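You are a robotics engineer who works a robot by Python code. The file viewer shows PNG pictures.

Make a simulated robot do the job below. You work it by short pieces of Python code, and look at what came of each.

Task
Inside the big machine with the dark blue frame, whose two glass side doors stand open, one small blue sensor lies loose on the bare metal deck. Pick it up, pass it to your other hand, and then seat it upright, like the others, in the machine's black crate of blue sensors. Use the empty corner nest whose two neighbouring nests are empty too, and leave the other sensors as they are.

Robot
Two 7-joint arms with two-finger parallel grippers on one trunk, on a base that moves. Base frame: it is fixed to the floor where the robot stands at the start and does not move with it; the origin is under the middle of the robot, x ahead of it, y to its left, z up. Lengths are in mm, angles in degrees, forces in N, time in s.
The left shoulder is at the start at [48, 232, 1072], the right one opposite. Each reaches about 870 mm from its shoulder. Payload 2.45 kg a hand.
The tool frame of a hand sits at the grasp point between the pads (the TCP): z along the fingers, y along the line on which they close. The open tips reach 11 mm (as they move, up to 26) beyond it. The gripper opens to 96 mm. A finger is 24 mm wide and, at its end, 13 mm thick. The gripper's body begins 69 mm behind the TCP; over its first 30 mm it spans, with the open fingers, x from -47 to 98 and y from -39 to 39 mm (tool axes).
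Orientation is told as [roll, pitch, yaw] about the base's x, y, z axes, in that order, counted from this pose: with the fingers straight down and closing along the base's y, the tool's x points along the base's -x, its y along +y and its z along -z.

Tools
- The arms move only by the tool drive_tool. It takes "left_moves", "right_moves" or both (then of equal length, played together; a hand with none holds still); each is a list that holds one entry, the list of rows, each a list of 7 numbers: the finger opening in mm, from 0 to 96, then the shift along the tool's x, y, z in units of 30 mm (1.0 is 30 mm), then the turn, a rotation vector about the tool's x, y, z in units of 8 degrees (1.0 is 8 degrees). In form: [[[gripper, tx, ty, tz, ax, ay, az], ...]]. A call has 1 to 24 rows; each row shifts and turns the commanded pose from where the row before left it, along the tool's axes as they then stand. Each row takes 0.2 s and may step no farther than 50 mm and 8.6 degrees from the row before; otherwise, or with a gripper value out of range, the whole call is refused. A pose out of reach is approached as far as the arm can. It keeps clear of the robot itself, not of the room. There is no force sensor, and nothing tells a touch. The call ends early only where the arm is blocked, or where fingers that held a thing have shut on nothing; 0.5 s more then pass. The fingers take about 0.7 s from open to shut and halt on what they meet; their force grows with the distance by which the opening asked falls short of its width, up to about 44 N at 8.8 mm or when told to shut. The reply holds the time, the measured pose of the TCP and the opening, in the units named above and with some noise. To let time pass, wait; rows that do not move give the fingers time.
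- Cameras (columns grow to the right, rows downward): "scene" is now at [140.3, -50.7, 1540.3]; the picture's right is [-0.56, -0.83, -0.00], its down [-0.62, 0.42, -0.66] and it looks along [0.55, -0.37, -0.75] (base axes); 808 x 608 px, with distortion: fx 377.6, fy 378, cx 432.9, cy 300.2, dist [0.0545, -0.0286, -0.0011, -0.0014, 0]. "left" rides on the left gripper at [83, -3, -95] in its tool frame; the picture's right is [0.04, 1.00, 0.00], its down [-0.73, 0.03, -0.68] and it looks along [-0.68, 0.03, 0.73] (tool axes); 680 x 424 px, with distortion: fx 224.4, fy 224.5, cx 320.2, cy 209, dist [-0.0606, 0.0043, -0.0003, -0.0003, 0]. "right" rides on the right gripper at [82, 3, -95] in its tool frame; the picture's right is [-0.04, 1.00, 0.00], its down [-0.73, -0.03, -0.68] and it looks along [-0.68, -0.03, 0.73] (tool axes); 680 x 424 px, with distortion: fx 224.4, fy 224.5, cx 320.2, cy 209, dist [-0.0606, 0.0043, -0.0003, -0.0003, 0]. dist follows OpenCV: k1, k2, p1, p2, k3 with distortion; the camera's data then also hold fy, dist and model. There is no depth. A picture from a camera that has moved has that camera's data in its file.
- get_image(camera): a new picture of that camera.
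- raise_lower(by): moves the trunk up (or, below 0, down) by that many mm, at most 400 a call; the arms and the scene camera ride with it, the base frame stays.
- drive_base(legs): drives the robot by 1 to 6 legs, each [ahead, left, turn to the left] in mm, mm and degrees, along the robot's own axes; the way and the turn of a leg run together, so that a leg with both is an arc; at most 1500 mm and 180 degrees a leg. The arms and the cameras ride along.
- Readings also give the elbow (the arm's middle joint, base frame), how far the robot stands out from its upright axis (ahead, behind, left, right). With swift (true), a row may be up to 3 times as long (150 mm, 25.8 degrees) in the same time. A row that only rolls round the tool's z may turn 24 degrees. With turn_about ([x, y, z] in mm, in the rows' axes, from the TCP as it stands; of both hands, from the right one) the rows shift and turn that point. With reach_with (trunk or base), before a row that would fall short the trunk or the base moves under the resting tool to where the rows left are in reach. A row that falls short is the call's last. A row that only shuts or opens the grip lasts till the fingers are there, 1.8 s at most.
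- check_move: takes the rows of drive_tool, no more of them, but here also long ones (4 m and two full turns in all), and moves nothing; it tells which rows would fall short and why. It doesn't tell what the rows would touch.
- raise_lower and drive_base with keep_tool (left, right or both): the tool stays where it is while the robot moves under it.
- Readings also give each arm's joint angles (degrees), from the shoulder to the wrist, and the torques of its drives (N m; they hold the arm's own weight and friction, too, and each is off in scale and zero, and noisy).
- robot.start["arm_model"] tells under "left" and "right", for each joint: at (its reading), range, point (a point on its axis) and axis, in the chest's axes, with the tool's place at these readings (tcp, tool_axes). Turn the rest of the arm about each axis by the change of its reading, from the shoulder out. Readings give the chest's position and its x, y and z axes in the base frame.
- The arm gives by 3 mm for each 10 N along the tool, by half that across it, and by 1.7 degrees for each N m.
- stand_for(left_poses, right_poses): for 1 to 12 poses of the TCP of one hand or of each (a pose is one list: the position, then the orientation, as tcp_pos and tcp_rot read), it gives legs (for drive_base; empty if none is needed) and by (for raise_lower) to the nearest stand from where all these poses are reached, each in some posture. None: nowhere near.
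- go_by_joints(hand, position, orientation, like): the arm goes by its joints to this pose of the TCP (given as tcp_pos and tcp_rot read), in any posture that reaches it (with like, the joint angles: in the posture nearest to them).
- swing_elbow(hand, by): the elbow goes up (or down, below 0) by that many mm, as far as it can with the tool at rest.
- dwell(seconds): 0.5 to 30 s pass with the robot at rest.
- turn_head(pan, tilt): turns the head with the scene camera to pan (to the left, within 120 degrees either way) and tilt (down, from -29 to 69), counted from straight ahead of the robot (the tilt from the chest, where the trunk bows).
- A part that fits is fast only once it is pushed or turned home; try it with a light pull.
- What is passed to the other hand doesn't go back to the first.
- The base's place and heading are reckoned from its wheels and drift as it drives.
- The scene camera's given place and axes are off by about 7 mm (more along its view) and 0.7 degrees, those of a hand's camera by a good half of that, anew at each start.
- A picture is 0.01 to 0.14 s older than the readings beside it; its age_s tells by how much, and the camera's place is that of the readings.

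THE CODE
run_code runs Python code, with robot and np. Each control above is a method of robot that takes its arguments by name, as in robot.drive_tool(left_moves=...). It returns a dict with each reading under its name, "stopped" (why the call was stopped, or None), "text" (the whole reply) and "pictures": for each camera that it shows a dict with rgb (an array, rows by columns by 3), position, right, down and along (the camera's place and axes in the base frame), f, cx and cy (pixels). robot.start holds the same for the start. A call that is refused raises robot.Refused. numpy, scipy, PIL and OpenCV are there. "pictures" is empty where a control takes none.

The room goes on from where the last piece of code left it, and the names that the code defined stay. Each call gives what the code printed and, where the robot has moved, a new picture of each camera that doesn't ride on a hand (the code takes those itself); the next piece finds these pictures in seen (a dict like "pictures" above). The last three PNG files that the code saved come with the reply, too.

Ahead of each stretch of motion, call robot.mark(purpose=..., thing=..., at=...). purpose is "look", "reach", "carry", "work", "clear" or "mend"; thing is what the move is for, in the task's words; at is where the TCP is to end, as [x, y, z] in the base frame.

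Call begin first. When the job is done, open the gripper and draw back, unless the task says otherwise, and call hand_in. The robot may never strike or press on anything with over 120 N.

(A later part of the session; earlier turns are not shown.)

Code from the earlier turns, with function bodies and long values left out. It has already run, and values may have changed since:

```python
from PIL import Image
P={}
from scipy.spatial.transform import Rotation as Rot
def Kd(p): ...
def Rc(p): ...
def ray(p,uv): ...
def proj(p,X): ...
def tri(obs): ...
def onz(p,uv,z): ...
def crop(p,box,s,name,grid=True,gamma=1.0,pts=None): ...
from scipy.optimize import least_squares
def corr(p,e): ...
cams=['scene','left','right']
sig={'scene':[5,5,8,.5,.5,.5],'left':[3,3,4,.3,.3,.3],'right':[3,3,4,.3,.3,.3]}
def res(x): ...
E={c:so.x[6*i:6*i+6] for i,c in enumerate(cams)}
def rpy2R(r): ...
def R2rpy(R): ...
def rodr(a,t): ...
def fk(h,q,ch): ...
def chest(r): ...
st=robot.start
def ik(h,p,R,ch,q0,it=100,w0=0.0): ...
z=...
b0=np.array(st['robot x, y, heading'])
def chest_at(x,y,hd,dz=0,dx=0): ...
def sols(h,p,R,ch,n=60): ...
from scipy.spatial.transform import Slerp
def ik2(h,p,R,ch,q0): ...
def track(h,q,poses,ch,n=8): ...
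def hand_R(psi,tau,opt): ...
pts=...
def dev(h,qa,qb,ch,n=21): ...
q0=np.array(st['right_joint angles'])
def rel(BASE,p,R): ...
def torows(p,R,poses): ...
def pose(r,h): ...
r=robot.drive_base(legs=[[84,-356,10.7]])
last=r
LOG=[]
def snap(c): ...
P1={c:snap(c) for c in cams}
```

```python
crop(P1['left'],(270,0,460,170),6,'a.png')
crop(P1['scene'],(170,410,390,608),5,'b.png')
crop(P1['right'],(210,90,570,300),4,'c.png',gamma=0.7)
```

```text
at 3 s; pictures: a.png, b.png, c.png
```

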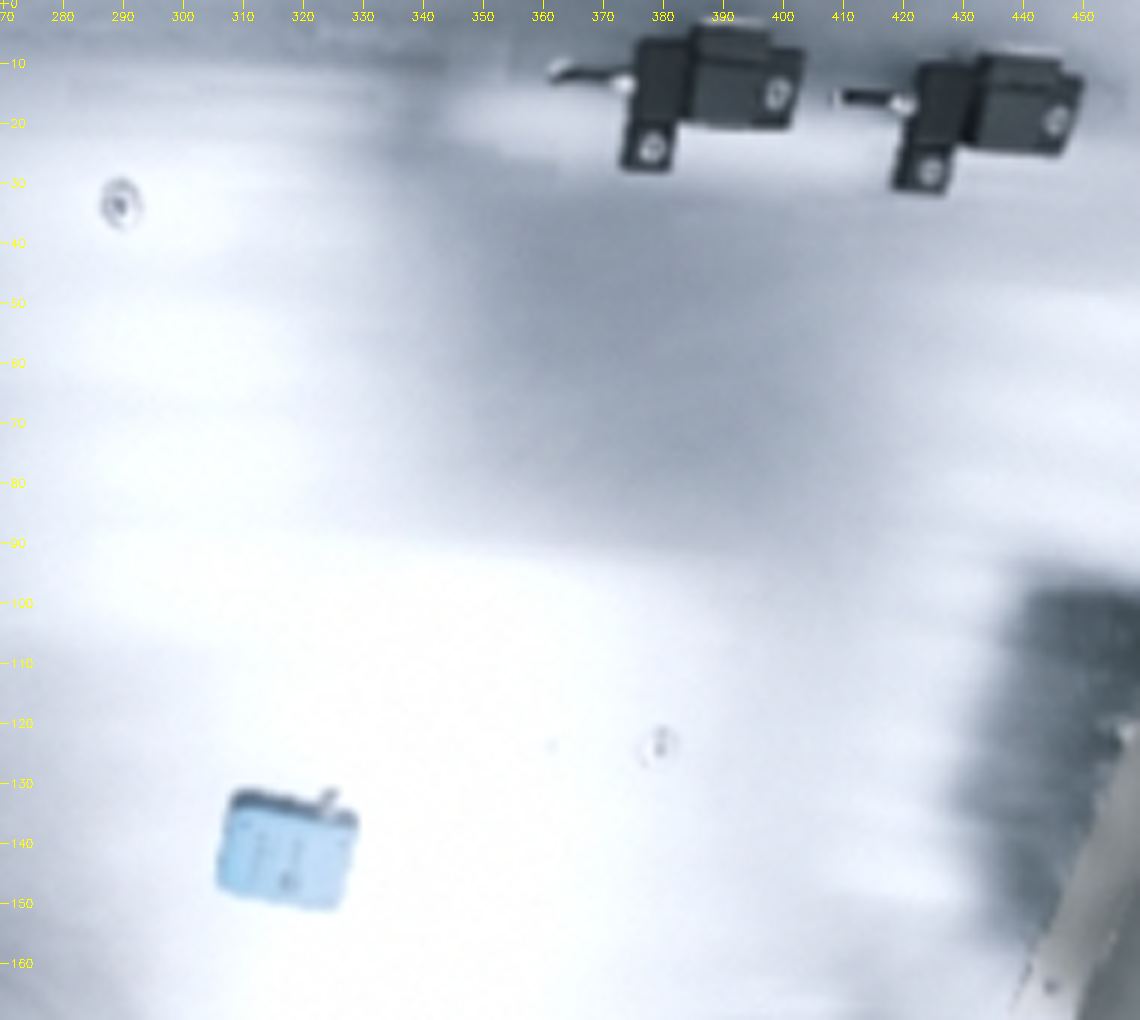

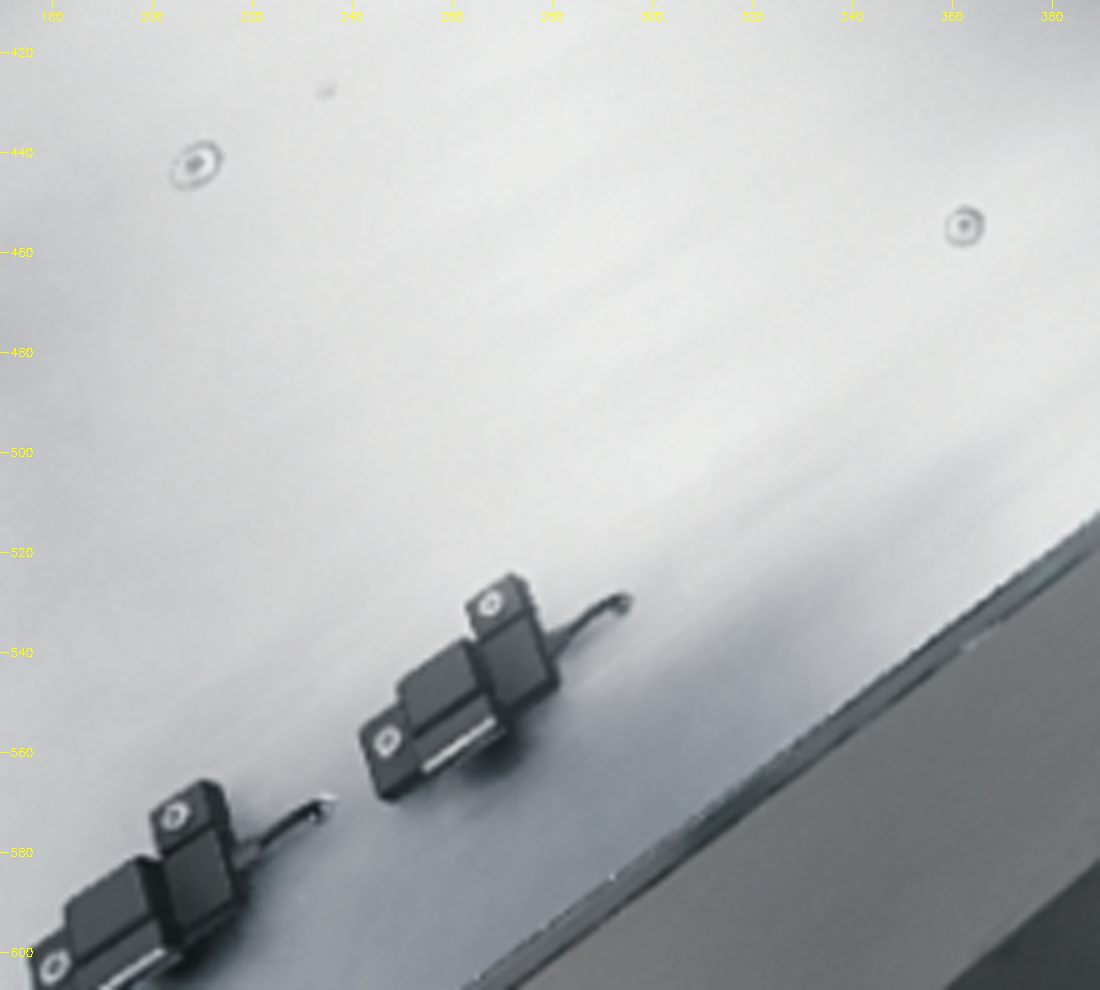

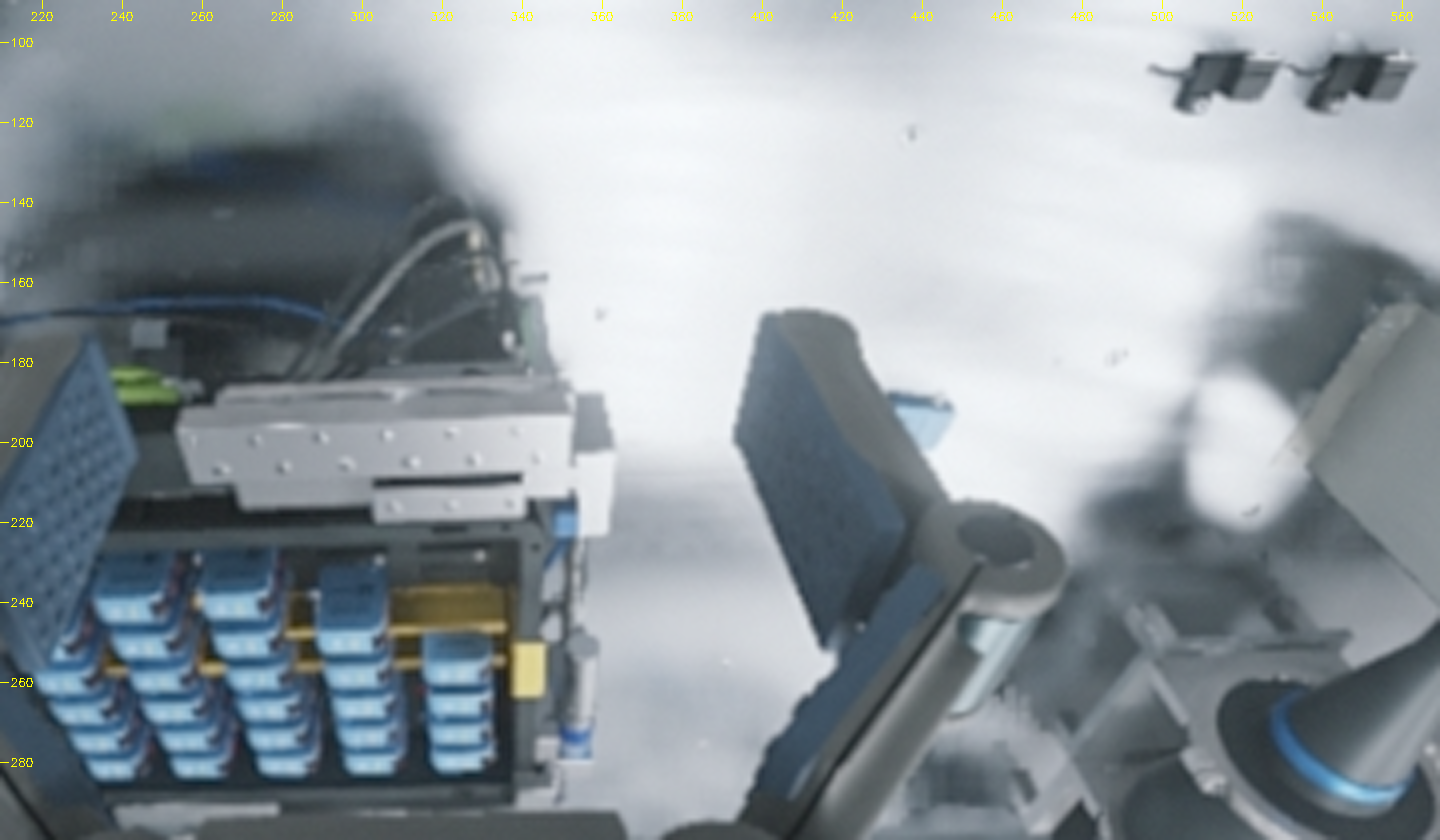

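```python
IM={}
for c in cams:
    IM[c[0]+'0']=dict(P[c],cam=c,old=True);IM[c[0]+'1']=dict(P1[c],cam=c,old=False)
OB={k:{c[0]+'0':uv for c,uv in o.items()} for k,o in pts.items() if k not in('y1','y2','y3','y4','conn')}
def add(k,**kw): OB.setdefault(k,{}).update(kw)
add('screw1',s1=(362.5,454.8),l1=(289.6,33.5),r1=(437.4,122.6))
add('screw2',s1=(208.6,442.4),l1=(379.7,123.8),r1=(489,178.7))
add('hole1',s1=(234.7,427.7),l1=(361.5,123.7),r1=(473.7,179.7))
add('s3',s1=(247,557.6),l1=(399.2,15.2))
add('s4',s1=(180.5,602.8),l1=(445.6,19.8))
add('s5',s1=(204.5,572.7),l1=(424.7,28))
add('s6',s1=(267.6,530.2),l1=(378.2,24.2),s0=(392.8,392.6),l0=(242.5,69.8))
add('c_bb',s1=(267.8,387.8),l1=(329.2,136.9),r1=(447.7,191.7))
add('c_bf',s1=(264.8,371),l1=(325.8,151.3))
add('rh1',s0=(480,185.5),l0=(71,208.5),s1=(435.2,268.8),l1=(132,142.3))
add('rh2',s0=(490.2,185.4),l0=(59,204),s1=(448,270.5),l1=(117.8,133))
add('slot',s0=(499,180.3),l0=(49,205.3),s1=(461.3,263.7),l1=(101,133),r1=(327,221.8))
add('led15',s1=(450,226.7),l1=(105,179.3))
add('led26',s1=(486.5,225.5),l1=(63.5,161.7))
add('led41',s1=(478.6,166.7),l1=(68.7,226.7))
add('pin14',s1=(457,250.8),l1=(115.2,157),l0=(74.3,216.3))
add('fx1',s1=(467,274.7),l1=(98,115),r1=(335.5,214.8))
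add('fx2',s1=(487.8,263.2),l1=(63.8,115.7),r1=(308.3,215.8))
def imcam(name,E,od,pe=None):
    p=IM[name];e=E[p['cam']]+(pe if pe is not None else 0);q=corr(p,e)
    if p.get('old'):
        Rz=Rot.from_euler('z',od[2],degrees=True).as_matrix()
        q['position']=Rz@q['position']+[od[0],od[1],0]
        for k in('right','down','along'):q[k]=Rz@q[k]
    return q
od=np.zeros(3)
def BA(verbose=True):
    global E,od,C,XP
    names=list(IM);keys=[k for k in OB if len(OB[k])>1]
    C={n:imcam(n,E,od) for n in names}
    X0=np.array([tri([(C[n],uv) for n,uv in OB[k].items()])[0] for k in keys])
    idx={n:[i for i,k in enumerate(keys) if n in OB[k]] for n in names};uvs={n:np.array([OB[keys[i]][n] for i in idx[n]]) for n in names}
    N=len(names)
    def unp(x): return {c:x[6*i:6*i+6] for i,c in enumerate(cams)},x[18:21],x[21:21+6*N].reshape(N,6),x[21+6*N:].reshape(-1,3)
    def res(x):
        E_,od_,pe,X=unp(x);r=[]
        for j,n in enumerate(names):
            if idx[n]: r.append(((proj(imcam(n,E_,od_,pe[j]),X[idx[n]])-uvs[n])/0.4).ravel())
        r+= [E_[c]/sig[c] for c in cams]+[od_/[15,15,1.],(pe/[.5,.5,.5,.1,.1,.1]).ravel()]
        return np.concatenate(r)
    so=least_squares(res,np.r_[np.concatenate([E[c] for c in cams]),od,np.zeros(6*N),X0.ravel()],loss='soft_l1',f_scale=1.5,x_scale='jac')
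    E,od,pe,X=unp(so.x);C={n:imcam(n,E,od,pe[j]) for j,n in enumerate(names)};XP=dict(zip(keys,X))
    cov=np.linalg.inv(so.jac.T@so.jac);sd=np.sqrt(np.diag(cov))
    for i,c in enumerate(cams):print(c,E[c].round(2),sd[6*i:6*i+6].round(2))
    print('od',od.round(2))
    if verbose:
        for k in keys:print(k,XP[k].round(1),{n:float(np.linalg.norm(proj(C[n],XP[k])[0]-uv).round(1)) for n,uv in OB[k].items()})
BA()
z=XP['c_bb'][2]
print([onz(C['s1'],uv,z) for uv in [(267.8,387.8),(264.8,371),(290,362.2),(293,378.8),(296,375.5),(293.5,365)]])
print([onz(C['l1'],uv,z) for uv in [(329.2,136.9),(325.8,151.3),(307.5,148.7),(309,133.6),(305.4,146),(307,136)]])
print('conn tip',tri([(C['s1'],(276.8,388.8)),(C['l1'],(324.5,131.7))]))
```

```text
Traceback (most recent call last):
  File "code18", line 5, in <module>
    OB={k:{c[0]+'0':uv for c,uv in o.items()} for k,o in pts.items() if k not in('y1','y2','y3','y4','conn')}
                                                         ^^^^^^^^^
AttributeError: 'numpy.ndarray' object has no attribute 'items'. Did you mean: 'item'?
at 3 s; pictures: none, as the robot has not moved
```

```python
OB={}
def add(k,**kw): OB.setdefault(k,{}).update(kw)
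add('screw1',s0=(444.4,339),l0=(179,93.4),r0=(332.2,167.6),s1=(362.5,454.8),l1=(289.6,33.5),r1=(437.4,122.6))
add('screw2',s0=(316.3,349.5),l0=(285.7,148.6),s1=(208.6,442.4),l1=(379.7,123.8),r1=(489,178.7))
add('hole1',s0=(333,336.8),l0=(270.3,151.7),s1=(234.7,427.7),l1=(361.5,123.7),r1=(473.7,179.7))
add('hole2',s0=(286.8,291),r0=(393.8,239.8))
add('s3',s0=(383.5,411.2),l0=(256.5,57.7),s1=(247,557.6),l1=(399.2,15.2))
add('s4',s0=(343.7,446.3),l0=(300,49.8),s1=(180.5,602.8),l1=(445.6,19.8))
add('s5',s0=(354.8,425),l0=(284,61.8),s1=(204.5,572.7),l1=(424.7,28))
add('s6',s1=(267.6,530.2),l1=(378.2,24.2),s0=(392.8,392.6),l0=(242.5,69.8))
add('c_bb',s0=(351.8,304.5),l0=(245.8,168.3),r0=(372,218),s1=(267.8,387.8),l1=(329.2,136.9),r1=(447.7,191.7))
add('c_bf',s0=(344,294),l0=(247.8,181),r0=(370.6,226.8),s1=(264.8,371),l1=(325.8,151.3))
add('rh1',s0=(480,185.5),l0=(71,208.5),s1=(435.2,268.8),l1=(132,142.3))
add('rh2',s0=(490.2,185.4),l0=(59,204),s1=(448,270.5),l1=(117.8,133))
add('slot',s0=(499,180.3),l0=(49,205.3),s1=(461.3,263.7),l1=(101,133),r1=(327,221.8))
add('led15',s0=(481,157),l0=(66.5,234.3),s1=(450,226.7),l1=(105,179.3))
add('led26',s0=(509,152.5),l0=(36.5,226.3),s1=(486.5,225.5),l1=(63.5,161.7))
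add('led41',s0=(485,114.5),l0=(61.5,269),s1=(478.6,166.7),l1=(68.7,226.7))
add('pin14',s1=(457,250.8),l1=(115.2,157),l0=(74.3,216.3))
add('fx1',s1=(467,274.7),l1=(98,115),r1=(335.5,214.8))
add('fx2',s1=(487.8,263.2),l1=(63.8,115.7),r1=(308.3,215.8))
def imcam(name,E,od,pe=None):
    p=IM[name];e=E[p['cam']]+(pe if pe is not None else 0);q=corr(p,e)
    if p.get('old'):
        Rz=Rot.from_euler('z',od[2],degrees=True).as_matrix()
        q['position']=Rz@q['position']+[od[0],od[1],0]
        for k in('right','down','along'):q[k]=Rz@q[k]
    return q
od=np.zeros(3)
def BA(verbose=True):
    global E,od,C,XP
    names=list(IM);keys=[k for k in OB if len(OB[k])>1]
    C={n:imcam(n,E,od) for n in names}
    X0=np.array([tri([(C[n],uv) for n,uv in OB[k].items()])[0] for k in keys])
    idx={n:[i for i,k in enumerate(keys) if n in OB[k]] for n in names};uvs={n:np.array([OB[keys[i]][n] for i in idx[n]]) for n in names}
    N=len(names)
    def unp(x): return {c:x[6*i:6*i+6] for i,c in enumerate(cams)},x[18:21],x[21:21+6*N].reshape(N,6),x[21+6*N:].reshape(-1,3)
    def res(x):
        E_,od_,pe,X=unp(x);r=[]
        for j,n in enumerate(names):
            if idx[n]: r.append(((proj(imcam(n,E_,od_,pe[j]),X[idx[n]])-uvs[n])/0.4).ravel())
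        r+= [E_[c]/sig[c] for c in cams]+[od_/[15,15,1.],(pe/[.5,.5,.5,.1,.1,.1]).ravel()]
        return np.concatenate(r)
    so=least_squares(res,np.r_[np.concatenate([E[c] for c in cams]),od,np.zeros(6*N),X0.ravel()],loss='soft_l1',f_scale=1.5,x_scale='jac')
    E,od,pe,X=unp(so.x);C={n:imcam(n,E,od,pe[j]) for j,n in enumerate(names)};XP=dict(zip(keys,X))
    cov=np.linalg.inv(so.jac.T@so.jac);sd=np.sqrt(np.diag(cov))
    for i,c in enumerate(cams):print(c,E[c].round(2),sd[6*i:6*i+6].round(2))
    print('od',od.round(2))
    if verbose:
        for k in keys:print(k,XP[k].round(1),{n:float(np.linalg.norm(proj(C[n],XP[k])[0]-uv).round(1)) for n,uv in OB[k].items()})
BA()
z=XP['c_bb'][2]
print([onz(C['s1'],uv,z) for uv in [(267.8,387.8),(264.8,371),(290,362.2),(293,378.8),(296,375.5),(293.5,365)]])
print([onz(C['l1'],uv,z) for uv in [(329.2,136.9),(325.8,151.3),(307.5,148.7),(309,133.6),(305.4,146),(307,136)]])
print('conn tip',tri([(C['s1'],(276.8,388.8)),(C['l1'],(324.5,131.7))]))
```

```text
scene [-8.43  6.01  8.75 -0.51  0.27  0.08] [3.2  2.96 3.93 0.23 0.27 0.24]
left [-0.67  0.02 -2.65 -0.22 -0.14 -0.28] [2.79 2.45 3.52 0.25 0.23 0.22]
right [-1.34  0.78 -0.81 -0.11  0.43  0.31] [3.05 2.53 3.31 0.24 0.31 0.27]
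od [-0.24  4.13  0.03]
screw1 [ 528.3 -333.7  847.4] {'s0': 0.2, 'l0': 0.2, 'r0': 0.4, 's1': 0.4, 'l1': 0.3, 'r1': 0.5}
screw2 [659.  -92.  850.6] {'s0': 0.5, 'l0': 0.4, 's1': 0.4, 'l1': 0.2, 'r1': 0.3}
hole1 [ 671.  -134.9  847.4] {'s0': 0.1, 'l0': 0.5, 's1': 0.4, 'l1': 0.3, 'r1': 0.4}
hole2 [859.2 -99.8 846.8] {'s0': 0.1, 'r0': 0.2}
s3 [ 451.7 -139.8  860.6] {'s0': 0.0, 'l0': 0.2, 's1': 0.1, 'l1': 0.1}
s4 [434.9 -51.3 859.8] {'s0': 0.1, 'l0': 0.1, 's1': 0.1, 'l1': 0.2}
s5 [457.2 -83.9 862.1] {'s0': 0.1, 'l0': 0.2, 's1': 0.1, 'l1': 0.2}
s6 [ 474.4 -172.2  861.9] {'s1': 0.3, 'l1': 0.3, 's0': 0.3, 'l0': 0.3}
c_bb [ 716.1 -205.1  865.3] {'s0': 0.5, 'l0': 0.1, 'r0': 0.3, 's1': 0.5, 'l1': 0.8, 'r1': 0.7}
c_bf [ 753.8 -204.7  869.2] {'s0': 0.3, 'l0': 0.9, 'r0': 0.3, 's1': 0.1, 'l1': 0.4}
rh1 [ 704.1 -548.5 1060.9] {'s0': 0.0, 'l0': 0.1, 's1': 0.1, 'l1': 0.1}
rh2 [ 690.4 -566.7 1061.9] {'s0': 0.2, 'l0': 0.3, 's1': 0.3, 'l1': 0.2}
slot [ 693.8 -593.6 1063.9] {'s0': 0.4, 'l0': 0.2, 's1': 0.6, 'l1': 0.6, 'r1': 1.0}
led15 [ 788.3 -617.9 1069.8] {'s0': 0.5, 'l0': 0.6, 's1': 0.6, 'l1': 0.5}
led26 [ 764.2 -684.2 1069.4] {'s0': 0.6, 'l0': 0.6, 's1': 0.3, 'l1': 0.2}
led41 [ 959.1 -770.8 1069.7] {'s0': 0.3, 'l0': 0.3, 's1': 0.3, 'l1': 0.3}
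pin14 [ 773.3 -627.3 1019. ] {'s1': 0.3, 'l1': 0.0, 'l0': 0.4}
fx1 [ 660.7 -581.6 1071.2] {'s1': 3.7, 'l1': 0.9, 'r1': 0.5}
fx2 [ 669.  -633.7 1073.7] {'s1': 0.7, 'l1': 0.2, 'r1': 0.2}
[array([ 716.2, -204.2,  865.3]), array([ 756.4, -203.9,  865.3]), array([ 756.9, -252.3,  865.3]), array([ 716.4, -251.2,  865.3]), array([ 721.4, -257.8,  865.3]), array([ 747.4, -257.5,  865.3])]
[array([ 714.4, -206. ,  865.3]), array([ 754.8, -204.7,  865.3]), array([ 758.2, -252.4,  865.3]), array([ 717.2, -256.5,  865.3]), array([ 752. , -259. ,  865.3]), array([ 724.5, -260.1,  865.3])]
conn tip (array([ 698.1, -222.2,  879. ]), [0.0, 0.0])
at 3 s; pictures: none, as the robot has not moved
```

```python
del OB['fx1']['s1']
def ease(n,r=0.25):
    t=(np.arange(n)+.5)/n;v=np.minimum(1,np.minimum(t,1-t)/r+0.15);return np.cumsum(v)/v.sum()
def bez(ps,s):
    ps=[np.array(p,float) for p in ps]
    while len(ps)>1: ps=[a+(b-a)*s for a,b in zip(ps,ps[1:])]
    return ps[0]
def path(p0,Ra,g0,ps,Rb,g1,n,rs=lambda s:s):
    sl=Slerp([0,1],Rot.from_matrix([Ra,Rb]))
    return [(bez([p0]+ps,s),sl(np.clip(rs(s),0,1)).as_matrix(),g0+(g1-g0)*min(s,1)) for s in ease(n)]
def lim(rows):
    a=np.array(rows);return (np.linalg.norm(a[:,1:4],axis=1).max()*30).round(1),(np.linalg.norm(a[:,4:],axis=1).max()*8).round(1)
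def snap(c,name):
    p=dict(robot.get_image(camera=c)['pictures'][c],cam=c);ALL[name]=p;return p
ALL={}
p0,Ra=pose(last,'left')
rows=torows(p0,Ra,path(p0,Ra,96,[[725,-238,1090],[736,-237,925]],rpy2R([0,0,-88.5]),70,16))
for i,rw in enumerate(rows): rw[0]=96. if i<6 else 70.
print(lim(rows));c=robot.check_move(left_moves=[rows])['text'];print(c)
if 'every row' in c:
    robot.mark(purpose='reach',thing='small blue sensor',at=[736,-237,874])
    r=robot.drive_tool(left_moves=[rows]);last=r;print(r['text'],list(r['pictures']))
    p=snap('left','l2');crop(p,(160,0,480,300),4,'a.png');snap('scene','s2');Image.fromarray(p['rgb']).save('b.png')
```

```text
(np.float64(37.1), np.float64(7.5))
every row is in reach
time: 7.1
left_tcp_pos: [734.4, -235.4, 926.2]
left_tcp_rot: [0.4, -0.2, -88.5]
left_finger_gap: 70.2
left_joint angles: [113.4, -2.1, -112.3, 47.9, 116.7, -83.8, -53.5]
left_joint torques: [22.12, 2.56, 5.41, -5.42, -0.1, 0.11, -0.07]
left_elbow: [451.0, -72.3, 1153.3]
right_tcp_pos: [442.9, -644.9, 1291.1]
right_tcp_rot: [0.2, 0.1, 10.8]
right_finger_gap: 96.1
right_joint angles: [24.5, 140.6, 20.2, 93.6, -31.6, 115.5, -160.2]
right_joint torques: [3.49, 8.46, 4.38, -4.97, -0.04, -0.01, 0.02]
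right_elbow: [193.4, -772.0, 1343.8]
left joints allow a turn about the tool's z of: [120.0, -230.0]
trunk travel left (down, up): [-242.0, 325.0]
robot x, y, heading: [112.0, -330.8, 10.4]
stands out: [684.0, 300.0, 292.0, 523.0]
chest position: [147.6, -329.3, 1072.5]
chest axes: [[0.9733, 0.1826, -0.1389], [-0.1841, 0.9829, 0.0023], [0.1369, 0.0234, 0.9903]]
head pan, tilt: [-34.0, 48.2] []
at 7 s; pictures: scene, a.png, b.png
```

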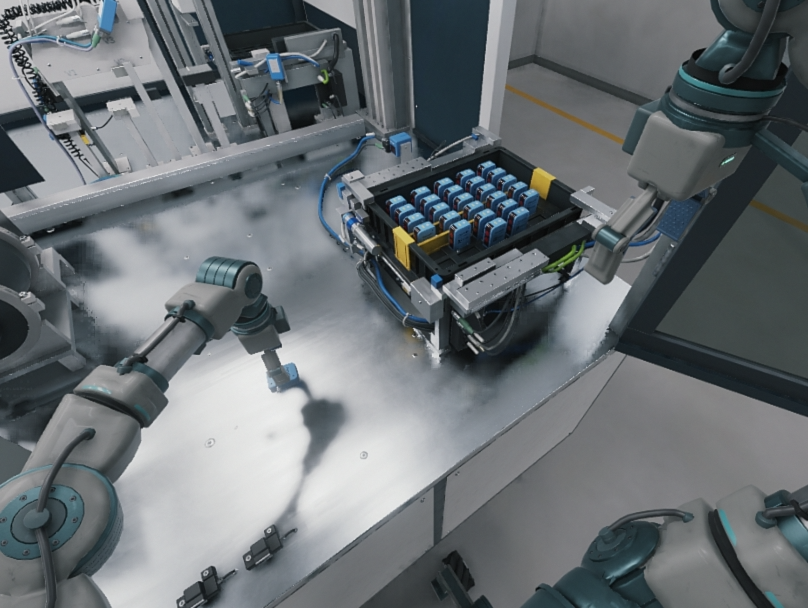

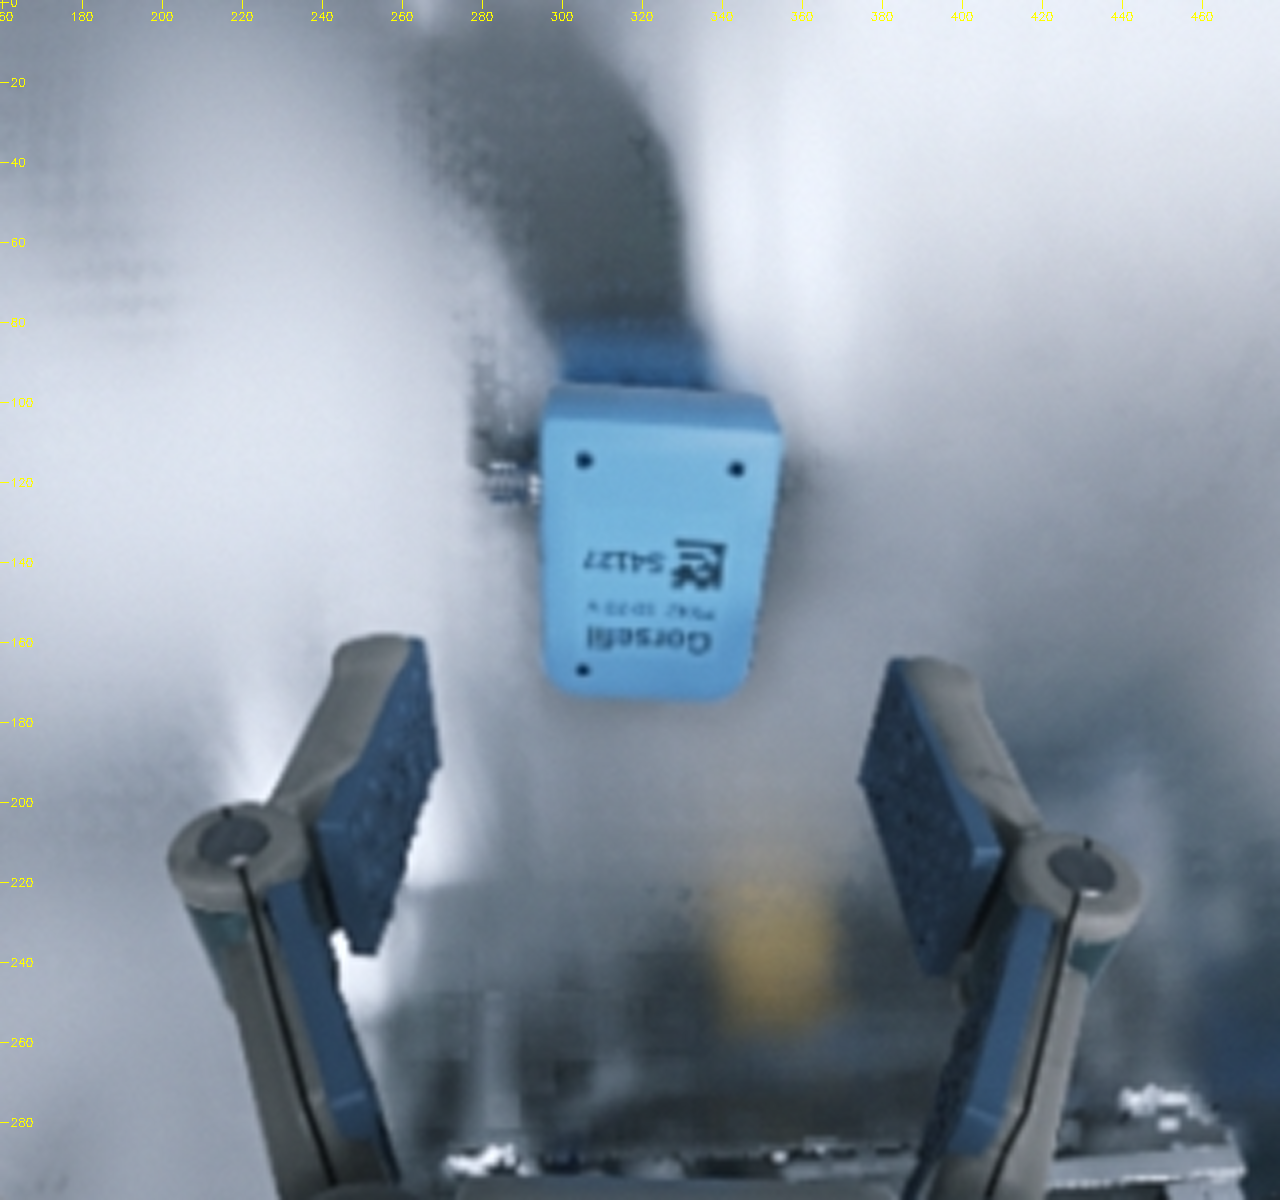

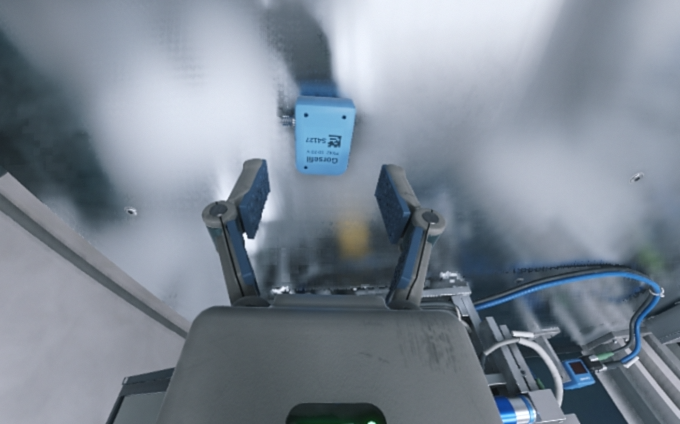

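```python
IM['l2']=ALL['l2']
add('hA',s1=(270,383.6),s0=(352.6,301),l2=(305.6,114.3))
add('hB',s1=(268.1,372.2),s0=(347.8,294),l2=(343.6,116.6))
add('hC',s1=(292.1,375.2),s0=(368.7,293),l2=(305.2,166.8))
add('qr',s1=(278,371.3),s0=(355.3,292.4),l2=(334.3,140.6),l1=(317.7,146.5))
add('screw1',l2=(131,211))
OB.pop('c_bb');OB.pop('c_bf')
BA()
z=np.mean([XP[k][2] for k in['hA','hB','hC']])
print([onz(C['l2'],uv,z) for uv in [(294.5,104),(355.6,107.5),(295.3,162),(347.3,165),(303,173.3),(338,175)]])
print('low edge',[onz(C['l2'],uv,zz) for uv in [(298,95),(350,98)] for zz in (845,847,849)],'conn',[onz(C['l2'],uv,z-10) for uv in [(280,115),(280,125)]])
def intool(c,r,h):
    p,R=pose(r,h);q=dict(c);q['position']=R.T@(c['position']-p)
    for k in('right','down','along'):q[k]=R.T@c[k]
    return q
def onpl(c,uv,i,val):
    o,v=ray(c,uv);return (o+v*(val-o[i])/v[i]).round(1)
ct=intool(C['l2'],last,'left');print(ct['position'],ct['along'])
for uv,y in [((265.3,159.3),-35),((269.7,190.3),-35),((245.5,206.3),-35),((253.5,238),-35),((381.8,164.3),35),((374,194.3),35),((403,211.3),35),((391,243.3),35)]:print(onpl(ct,uv,1,y))
crop(ALL['l2'],(110,190,160,230),12,'a.png')
```

```text
scene [-7.03  5.14  9.49 -0.61  0.17  0.02] [2.83 2.81 2.78 0.21 0.24 0.22]
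left [-0.59  0.74 -0.83 -0.04 -0.12 -0.31] [1.41 2.04 2.44 0.2  0.19 0.21]
right [-0.22  0.64 -1.31 -0.11  0.32  0.2 ] [2.29 2.41 3.1  0.23 0.23 0.25]
od [-1.16  4.1   0.1 ]
screw1 [ 528.2 -333.7  846.3] {'s0': 0.1, 'l0': 0.1, 'r0': 0.2, 's1': 0.3, 'l1': 0.2, 'r1': 0.7, 'l2': 0.2}
screw2 [659.1 -91.4 848. ] {'s0': 0.5, 'l0': 0.4, 's1': 0.2, 'l1': 0.2, 'r1': 0.2}
hole1 [ 671.2 -134.3  844.9] {'s0': 0.2, 'l0': 0.5, 's1': 0.3, 'l1': 0.4, 'r1': 0.4}
hole2 [858.5 -98.4 846. ] {'s0': 0.0, 'r0': 0.0}
s3 [ 451.4 -139.7  858.8] {'s0': 0.0, 'l0': 0.2, 's1': 0.2, 'l1': 0.1}
s4 [434.3 -51.  858. ] {'s0': 0.1, 'l0': 0.1, 's1': 0.1, 'l1': 0.1}
s5 [456.8 -83.7 860.3] {'s0': 0.1, 'l0': 0.2, 's1': 0.1, 'l1': 0.2}
s6 [ 474.2 -172.1  860.1] {'s1': 0.3, 'l1': 0.2, 's0': 0.3, 'l0': 0.2}
rh1 [ 705.8 -549.2 1058.4] {'s0': 0.1, 'l0': 0.2, 's1': 0.1, 'l1': 0.0}
rh2 [ 692.1 -567.5 1059.5] {'s0': 0.2, 'l0': 0.4, 's1': 0.3, 'l1': 0.2}
slot [ 695.2 -593.8 1061.9] {'s0': 0.5, 'l0': 0.2, 's1': 0.9, 'l1': 0.5, 'r1': 1.2}
led15 [ 790.4 -618.6 1067.2] {'s0': 0.5, 'l0': 0.6, 's1': 0.6, 'l1': 0.4}
led26 [ 766.3 -685.2 1066.8] {'s0': 0.5, 'l0': 0.5, 's1': 0.4, 'l1': 0.2}
led41 [ 961.9 -771.5 1066.7] {'s0': 0.4, 'l0': 0.3, 's1': 0.4, 'l1': 0.4}
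pin14 [ 775.1 -628.  1016.3] {'s1': 0.2, 'l1': 0.1, 'l0': 0.5}
fx1 [ 661.6 -580.6 1069.3] {'l1': 0.4, 'r1': 0.6}
fx2 [ 670.1 -633.9 1072.1] {'s1': 0.5, 'l1': 0.2, 'r1': 0.2}
hA [ 721.6 -210.   868. ] {'s1': 0.3, 's0': 0.2, 'l2': 0.1}
hB [ 747.5 -209.7  868.1] {'s1': 0.2, 's0': 0.3, 'l2': 0.1}
hC [ 722.5 -251.4  868.1] {'s1': 0.1, 's0': 0.4, 'l2': 0.1}
qr [ 743.2 -227.8  867.6] {'s1': 0.3, 's0': 0.2, 'l2': 0.1, 'l1': 0.3}
[array([ 714.2, -203.7,  868.1]), array([ 754.6, -203. ,  868.1]), array([ 714.7, -247.5,  868.1]), array([ 755.7, -247.4,  868.1]), array([ 720.9, -257.7,  868.1]), array([ 749.5, -257.3,  868.1])]
low edge [array([ 714.8, -204.5,  845. ]), array([ 715. , -203.9,  847. ]), array([ 715.1, -203.3,  849. ]), array([ 753.4, -203.8,  845. ]), array([ 753.1, -203.3,  847. ]), array([ 752.8, -202.7,  849. ])] conn [array([ 702.9, -215.3,  858.1]), array([ 702.6, -222.7,  858.1])]
[ 80.88223337  -4.405205   -95.48838425] [-0.6768645   0.02725281  0.73560297]
[ 10.1 -35.   24. ]
[-14.2 -35.   24.8]
[ 13.  -35.  -21.7]
[ -9.2 -35.  -21.4]
[12.1 35.  20.6]
[-10.9  35.   20.5]
[ 15.   35.  -23.5]
[ -6.3  35.  -24.4]
at 7 s; pictures: a.png
```

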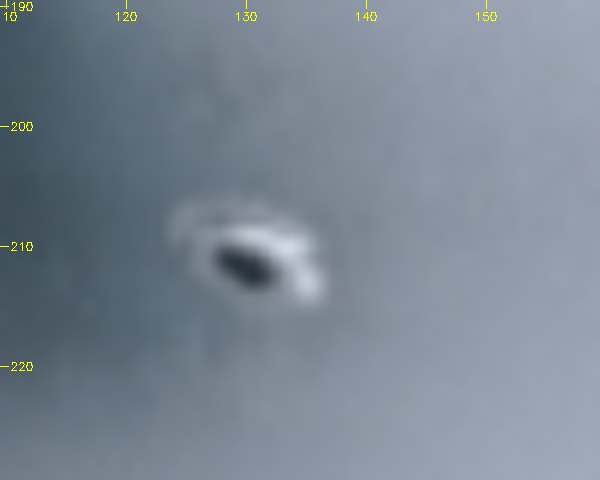

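```python
p0,Ra=pose(last,'left');p0=np.array([734.8,-236.0,925.8]);Ra=rpy2R([0.2,-0.1,-88.5])
rows=torows(p0,Ra,path(p0,Ra,70,[[734.8,-238,875.5]],rpy2R([0,0,-89.0]),70,4))
for rw in rows: rw[0]=60.
rows+=[[0.,0,0,0,0,0,0]]
robot.mark(purpose='reach',thing='small blue sensor',at=[735,-238,875])
r=robot.drive_tool(left_moves=[rows]);last=r;print(r['text']);R_l3=r
p=snap('left','l3');crop(p,(220,90,430,300),5,'a.png')
```

```text
time: 9.3
left_tcp_pos: [736.6, -237.8, 878.0]
left_tcp_rot: [0.1, 0.0, -88.9]
left_finger_gap: 42.2
left_joint angles: [109.3, -2.7, -114.7, 48.0, 115.8, -79.6, -53.6]
left_joint torques: [22.84, 2.64, 5.27, -4.64, -0.09, 0.28, -0.06]
left_elbow: [455.1, -76.4, 1128.7]
right_tcp_pos: [443.0, -645.0, 1291.1]
right_tcp_rot: [0.2, 0.1, 10.8]
right_finger_gap: 96.1
right_joint angles: [24.5, 140.5, 20.2, 93.9, -31.6, 115.4, -160.1]
right_joint torques: [3.66, 8.64, 4.46, -5.05, -0.01, -0.01, 0.01]
right_elbow: [193.4, -772.0, 1343.8]
left joints allow a turn about the tool's z of: [120.0, -230.0]
trunk travel left (down, up): [-242.0, 325.0]
robot x, y, heading: [112.0, -330.8, 10.4]
stands out: [681.0, 300.0, 292.0, 524.0]
chest position: [146.9, -329.2, 1074.6]
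chest axes: [[0.9735, 0.1827, -0.1374], [-0.1841, 0.9829, 0.0024], [0.1355, 0.023, 0.9905]]
head pan, tilt: [-34.0, 48.2]
at 9 s; pictures: scene, a.png
```

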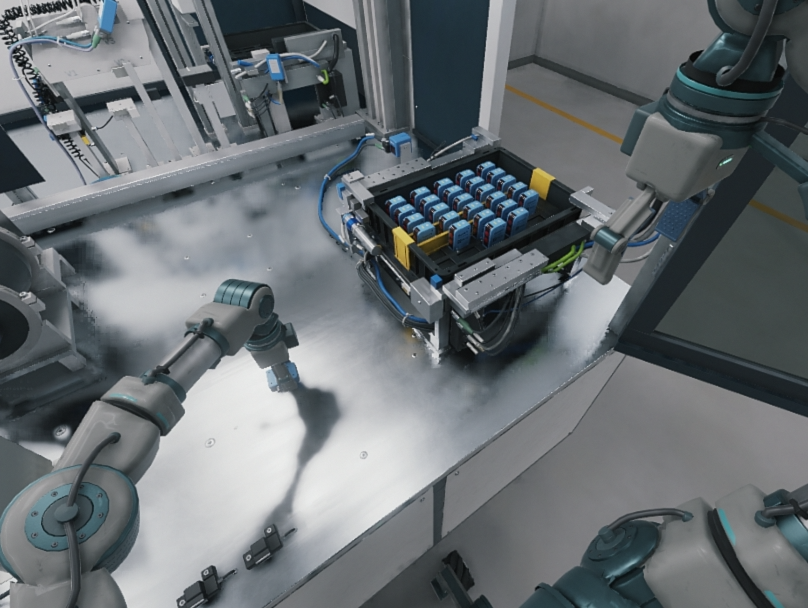

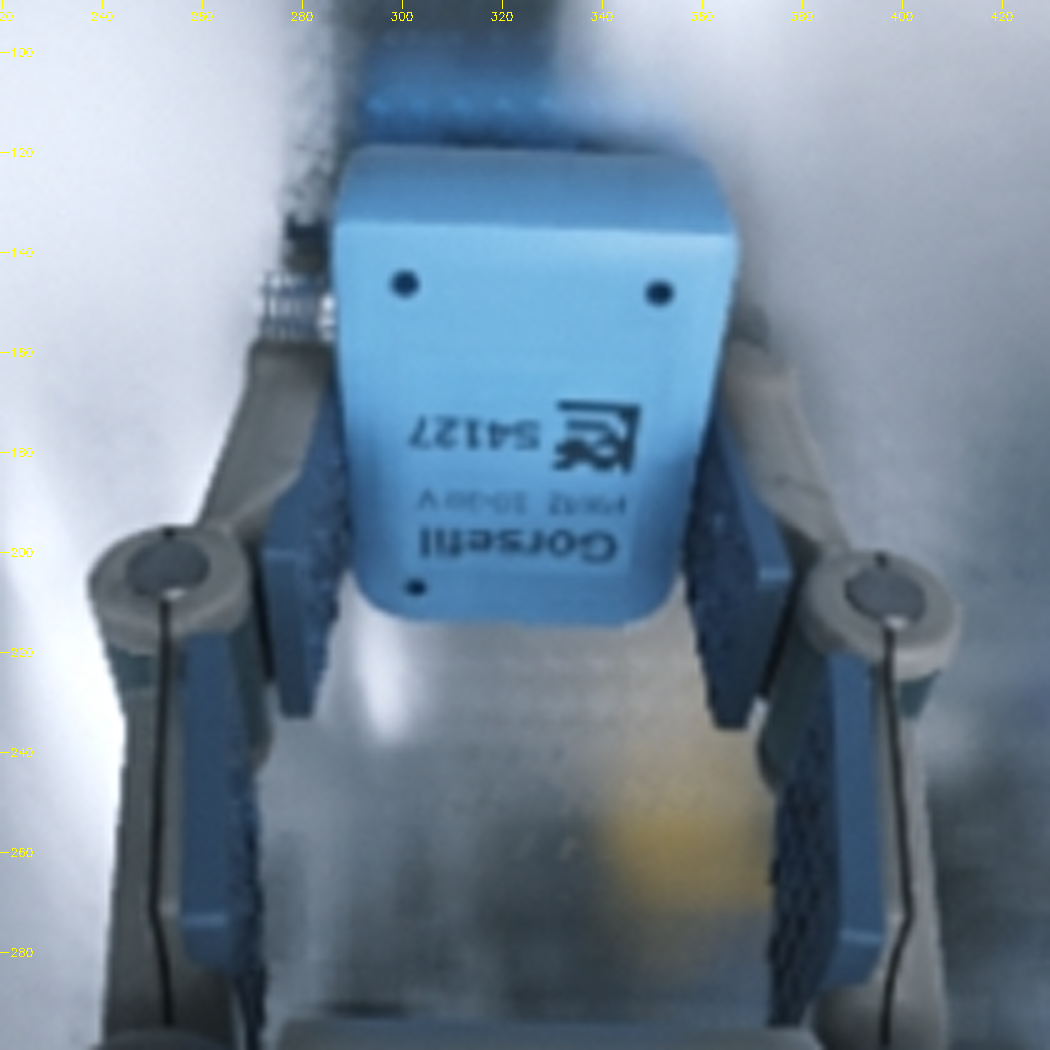

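```python
c3=corr(ALL['l3'],E['left']);c2=corr(ALL['l2'],E['left'])
h3={'hA':(300.5,146.2),'hB':(351.5,148.2),'hC':(302.6,207)}
for k,uv in h3.items():print(k,tri([(c2,OB[k]['l2']),(c3,uv)]))
for z in (862,865,868,871):
    a=[onz(c2,OB[k]['l2'],z) for k in h3];b=[onz(c3,h3[k],z) for k in h3]
    print(z,[np.linalg.norm(x[0]-x[1]).round(2) for x in(a,b)],[np.linalg.norm(x[0]-x[2]).round(2) for x in(a,b)],b[0]-a[0])
print(ALL['l3']['position'],ALL['l2']['position'])
ct=intool(c3,last,'left');print(ct['position'])
for zt in (10,13):
    print([onpl(ct,uv,2,zt) for uv in [(285.7,134),(367.8,136.5),(290,198),(356,200),(303,213.3),(343,215)]+list(h3.values())])
for zt in (28,30,32,34):print([onpl(ct,uv,2,zt) for uv in [(295,118.5),(352,120.3)]])
for uv,y in [((278,200.3),-21.1),((281.7,233),-21.1),((371.5,204),21.1),((362.5,235),21.1),((346.3,183),21.1)]:print(onpl(ct,uv,1,y))
```

```text
hA (array([ 721.6, -212.8,  860.4]), [0.2, 0.2])
hB (array([ 748.9, -211.7,  861.8]), [0.7, 0.7])
hC (array([ 723.1, -253.3,  865.2]), [0.6, 0.6])
862 [np.float64(26.9), np.float64(27.61)] [np.float64(43.11), np.float64(44.33)] [0.5 0.2 0. ]
865 [np.float64(26.4), np.float64(26.81)] [np.float64(42.31), np.float64(43.03)] [0.6 0.6 0. ]
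868 [np.float64(25.9), np.float64(26.11)] [np.float64(41.51), np.float64(41.93)] [0.7 1.1 0. ]
871 [np.float64(25.4), np.float64(25.31)] [np.float64(40.71), np.float64(40.63)] [0.8 1.5 0. ]
[ 729.5 -154.5  972.1] [ 727.8 -154.3 1020.3]
[ 83.41506653  -5.93026161 -95.2152624 ]
[array([ 35.4, -21. ,  10. ]), array([36. , 19.5, 10. ]), array([ -5.7, -20.7,  10. ]), array([-5.4, 19.9, 10. ]), array([-18.3, -12.8,  10. ]), array([-18.6,  13.4,  10. ]), array([ 29.1, -13.8,  10. ]), array([29.2, 12.3, 10. ]), array([-12.8, -13. ,  10. ])]
[array([ 34. , -21.4,  13. ]), array([34.6, 20.3, 13. ]), array([ -8.2, -21.1,  13. ]), array([-7.9, 20.6, 13. ]), array([-21.2, -13. ,  13. ]), array([-21.5,  13.9,  13. ]), array([ 27.6, -14. ,  13. ]), array([27.7, 12.8, 13. ]), array([-15.5, -13.2,  13. ])]
[array([ 36.4, -18. ,  28. ]), array([36.8, 13.4, 28. ])]
[array([ 35.6, -18.2,  30. ]), array([36.1, 13.8, 30. ])]
[array([ 34.9, -18.4,  32. ]), array([35.3, 14.1, 32. ])]
[array([ 34.1, -18.5,  34. ]), array([34.6, 14.4, 34. ])]
[ 21.3 -21.1 -23.6]
[  0.2 -21.1 -23.4]
[ 14.8  21.1 -16.4]
[ -8.8  21.1 -15.3]
[-29.4  21.1  60.5]
at 9 s; pictures: none, as the robot has not moved
```

```python
psi,tau,H=-72,55,np.array([600,-370,1080.])
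RL,RRr=hand_R(psi,tau,'A');HR=H+RL@[-21,0,21.5];pre=HR-60*RRr[:,2]
n=13
p0,Ra=pose(last,'left');pl=path(p0,Ra,0,[p0+[0,0,130],H],RL,0,n,rs=lambda s:(s-0.08)/0.92)
rl=torows(p0,Ra,pl)
p0,Ra=pose(last,'right');pr=path(p0,Ra,96,[pre-90*RRr[:,2]+[-30,0,0],pre],RRr,50,n)
rr=torows(p0,Ra,pr)
for i,rw in enumerate(rr): rw[0]=96. if i<5 else 50.
print(lim(rl),lim(rr),[round(np.linalg.norm(a[0]-b[0])) for a,b in zip(pl,pr)])
c=robot.check_move(left_moves=[rl],right_moves=[rr])['text'];print(c)
if 'every row' in c and max(lim(rl)[1],lim(rr)[1])<8.6:
    robot.mark(purpose='carry',thing='small blue sensor (to the other hand)',at=H.tolist())
    r=robot.drive_tool(left_moves=[rl],right_moves=[rr]);last=r;print(r['text']);R4=r
    p=snap('left','l4');crop(p,(200,90,450,310),4,'a.png');p=snap('right','r4');crop(p,(200,40,440,300),4,'b.png');snap('scene','s4');Image.fromarray(p['rgb']).save('c.png')
```

```text
(np.float64(32.0), np.float64(5.8)) (np.float64(38.9), np.float64(3.3)) [632, 597, 544, 487, 431, 376, 322, 268, 216, 166, 122, 95, 84]
every row is in reach
time: 13.1
left_tcp_pos: [597.9, -367.8, 1076.8]
left_tcp_rot: [-0.2, -54.9, -71.9]
left_finger_gap: 42.2
left_joint angles: [123.0, 24.8, -99.1, 104.5, 121.3, -31.6, -10.7]
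left_joint torques: [17.24, 1.4, 8.85, -4.7, -0.02, 1.3, -0.02]
left_elbow: [388.5, 74.4, 1205.7]
right_tcp_pos: [619.4, -432.1, 1136.3]
right_tcp_rot: [34.7, 0.1, 18.0]
right_finger_gap: 49.9
right_joint angles: [-30.2, 132.8, 54.9, 91.9, -26.7, 79.2, -153.1]
right_joint torques: [15.28, 5.92, 7.92, -3.9, 0.67, -0.34, -0.02]
right_elbow: [413.4, -750.3, 1259.8]
left joints allow a turn about the tool's z of: [170.0, -210.0]
right joints allow a turn about the tool's z of: [340.0, -30.0]
trunk travel left (down, up): [-242.0, 325.0]
robot x, y, heading: [112.0, -330.8, 10.4]
stands out: [546.0, 300.0, 411.0, 550.0]
chest position: [147.1, -329.2, 1074.4]
chest axes: [[0.9734, 0.1825, -0.1387], [-0.1841, 0.9829, 0.0015], [0.1366, 0.024, 0.9903]]
head pan, tilt: [-34.0, 48.2]
at 13 s; pictures: scene, a.png, b.png, c.png
```

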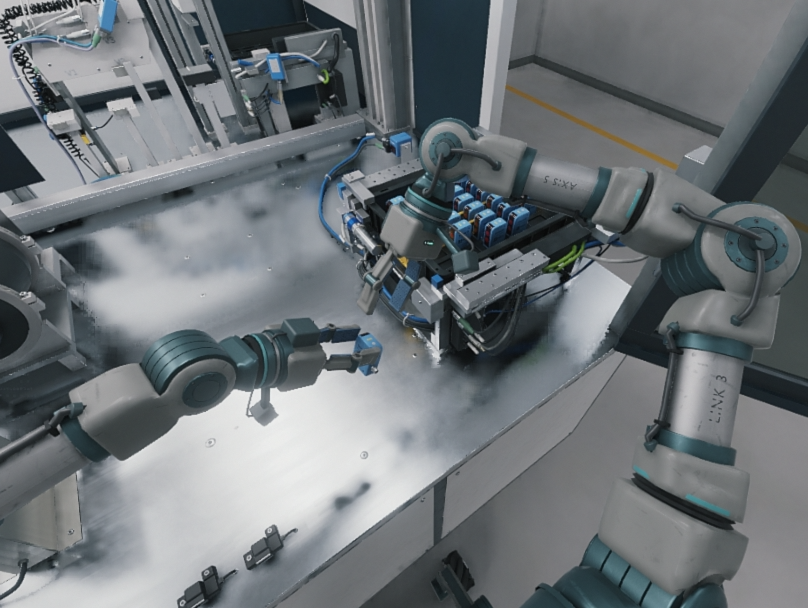

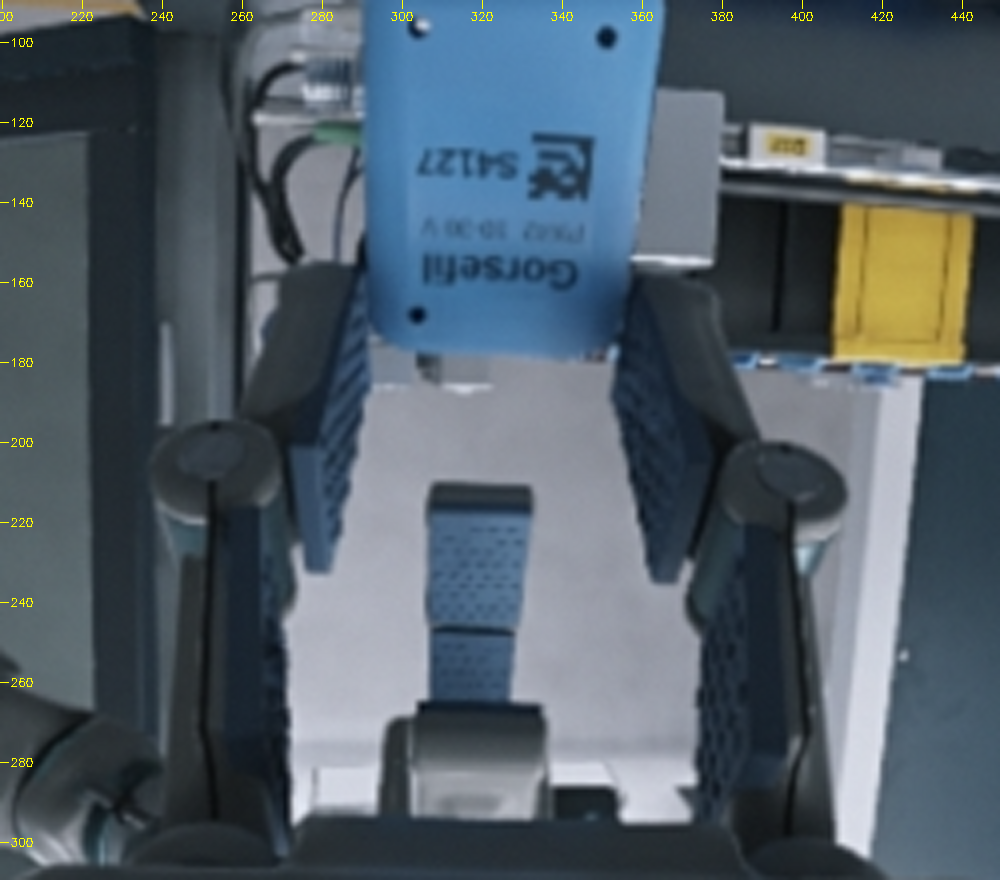

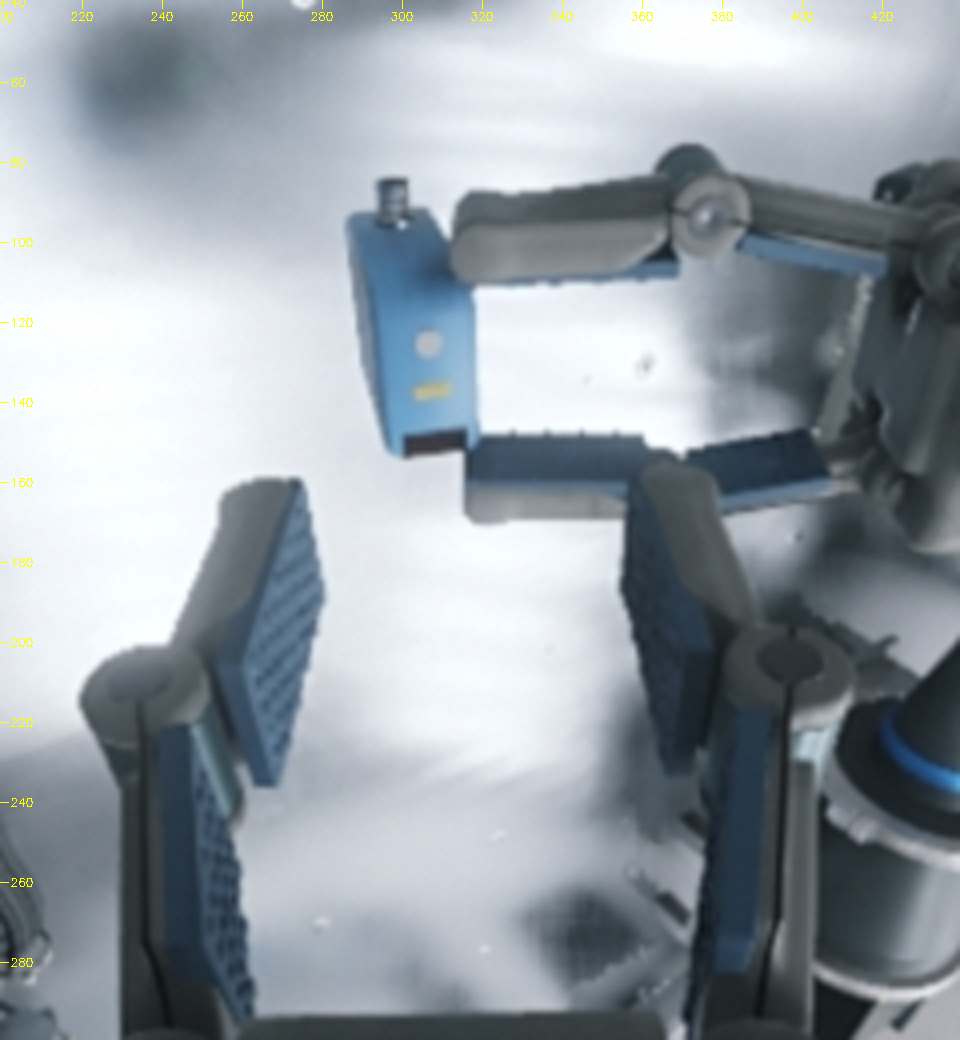

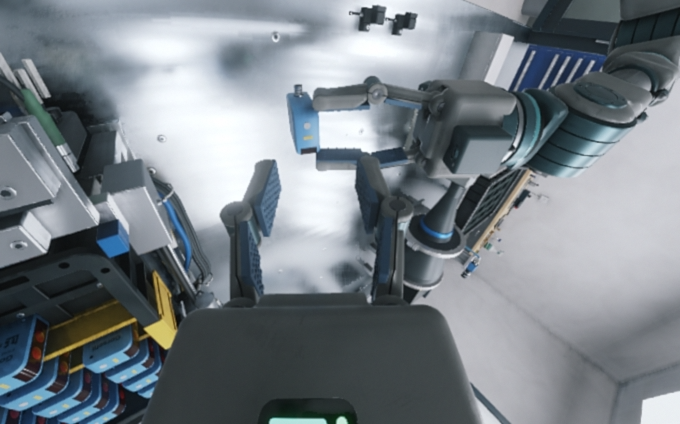

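```python
p=snap('left','l5');crop(p,(250,60,400,200),7,'a.png');p=snap('right','r5');crop(p,(265,70,365,175),10,'b.png');p=snap('scene','s5');crop(p,(320,310,400,390),12,'c.png')
```

```text
at 13 s; pictures: a.png, b.png, c.png
```

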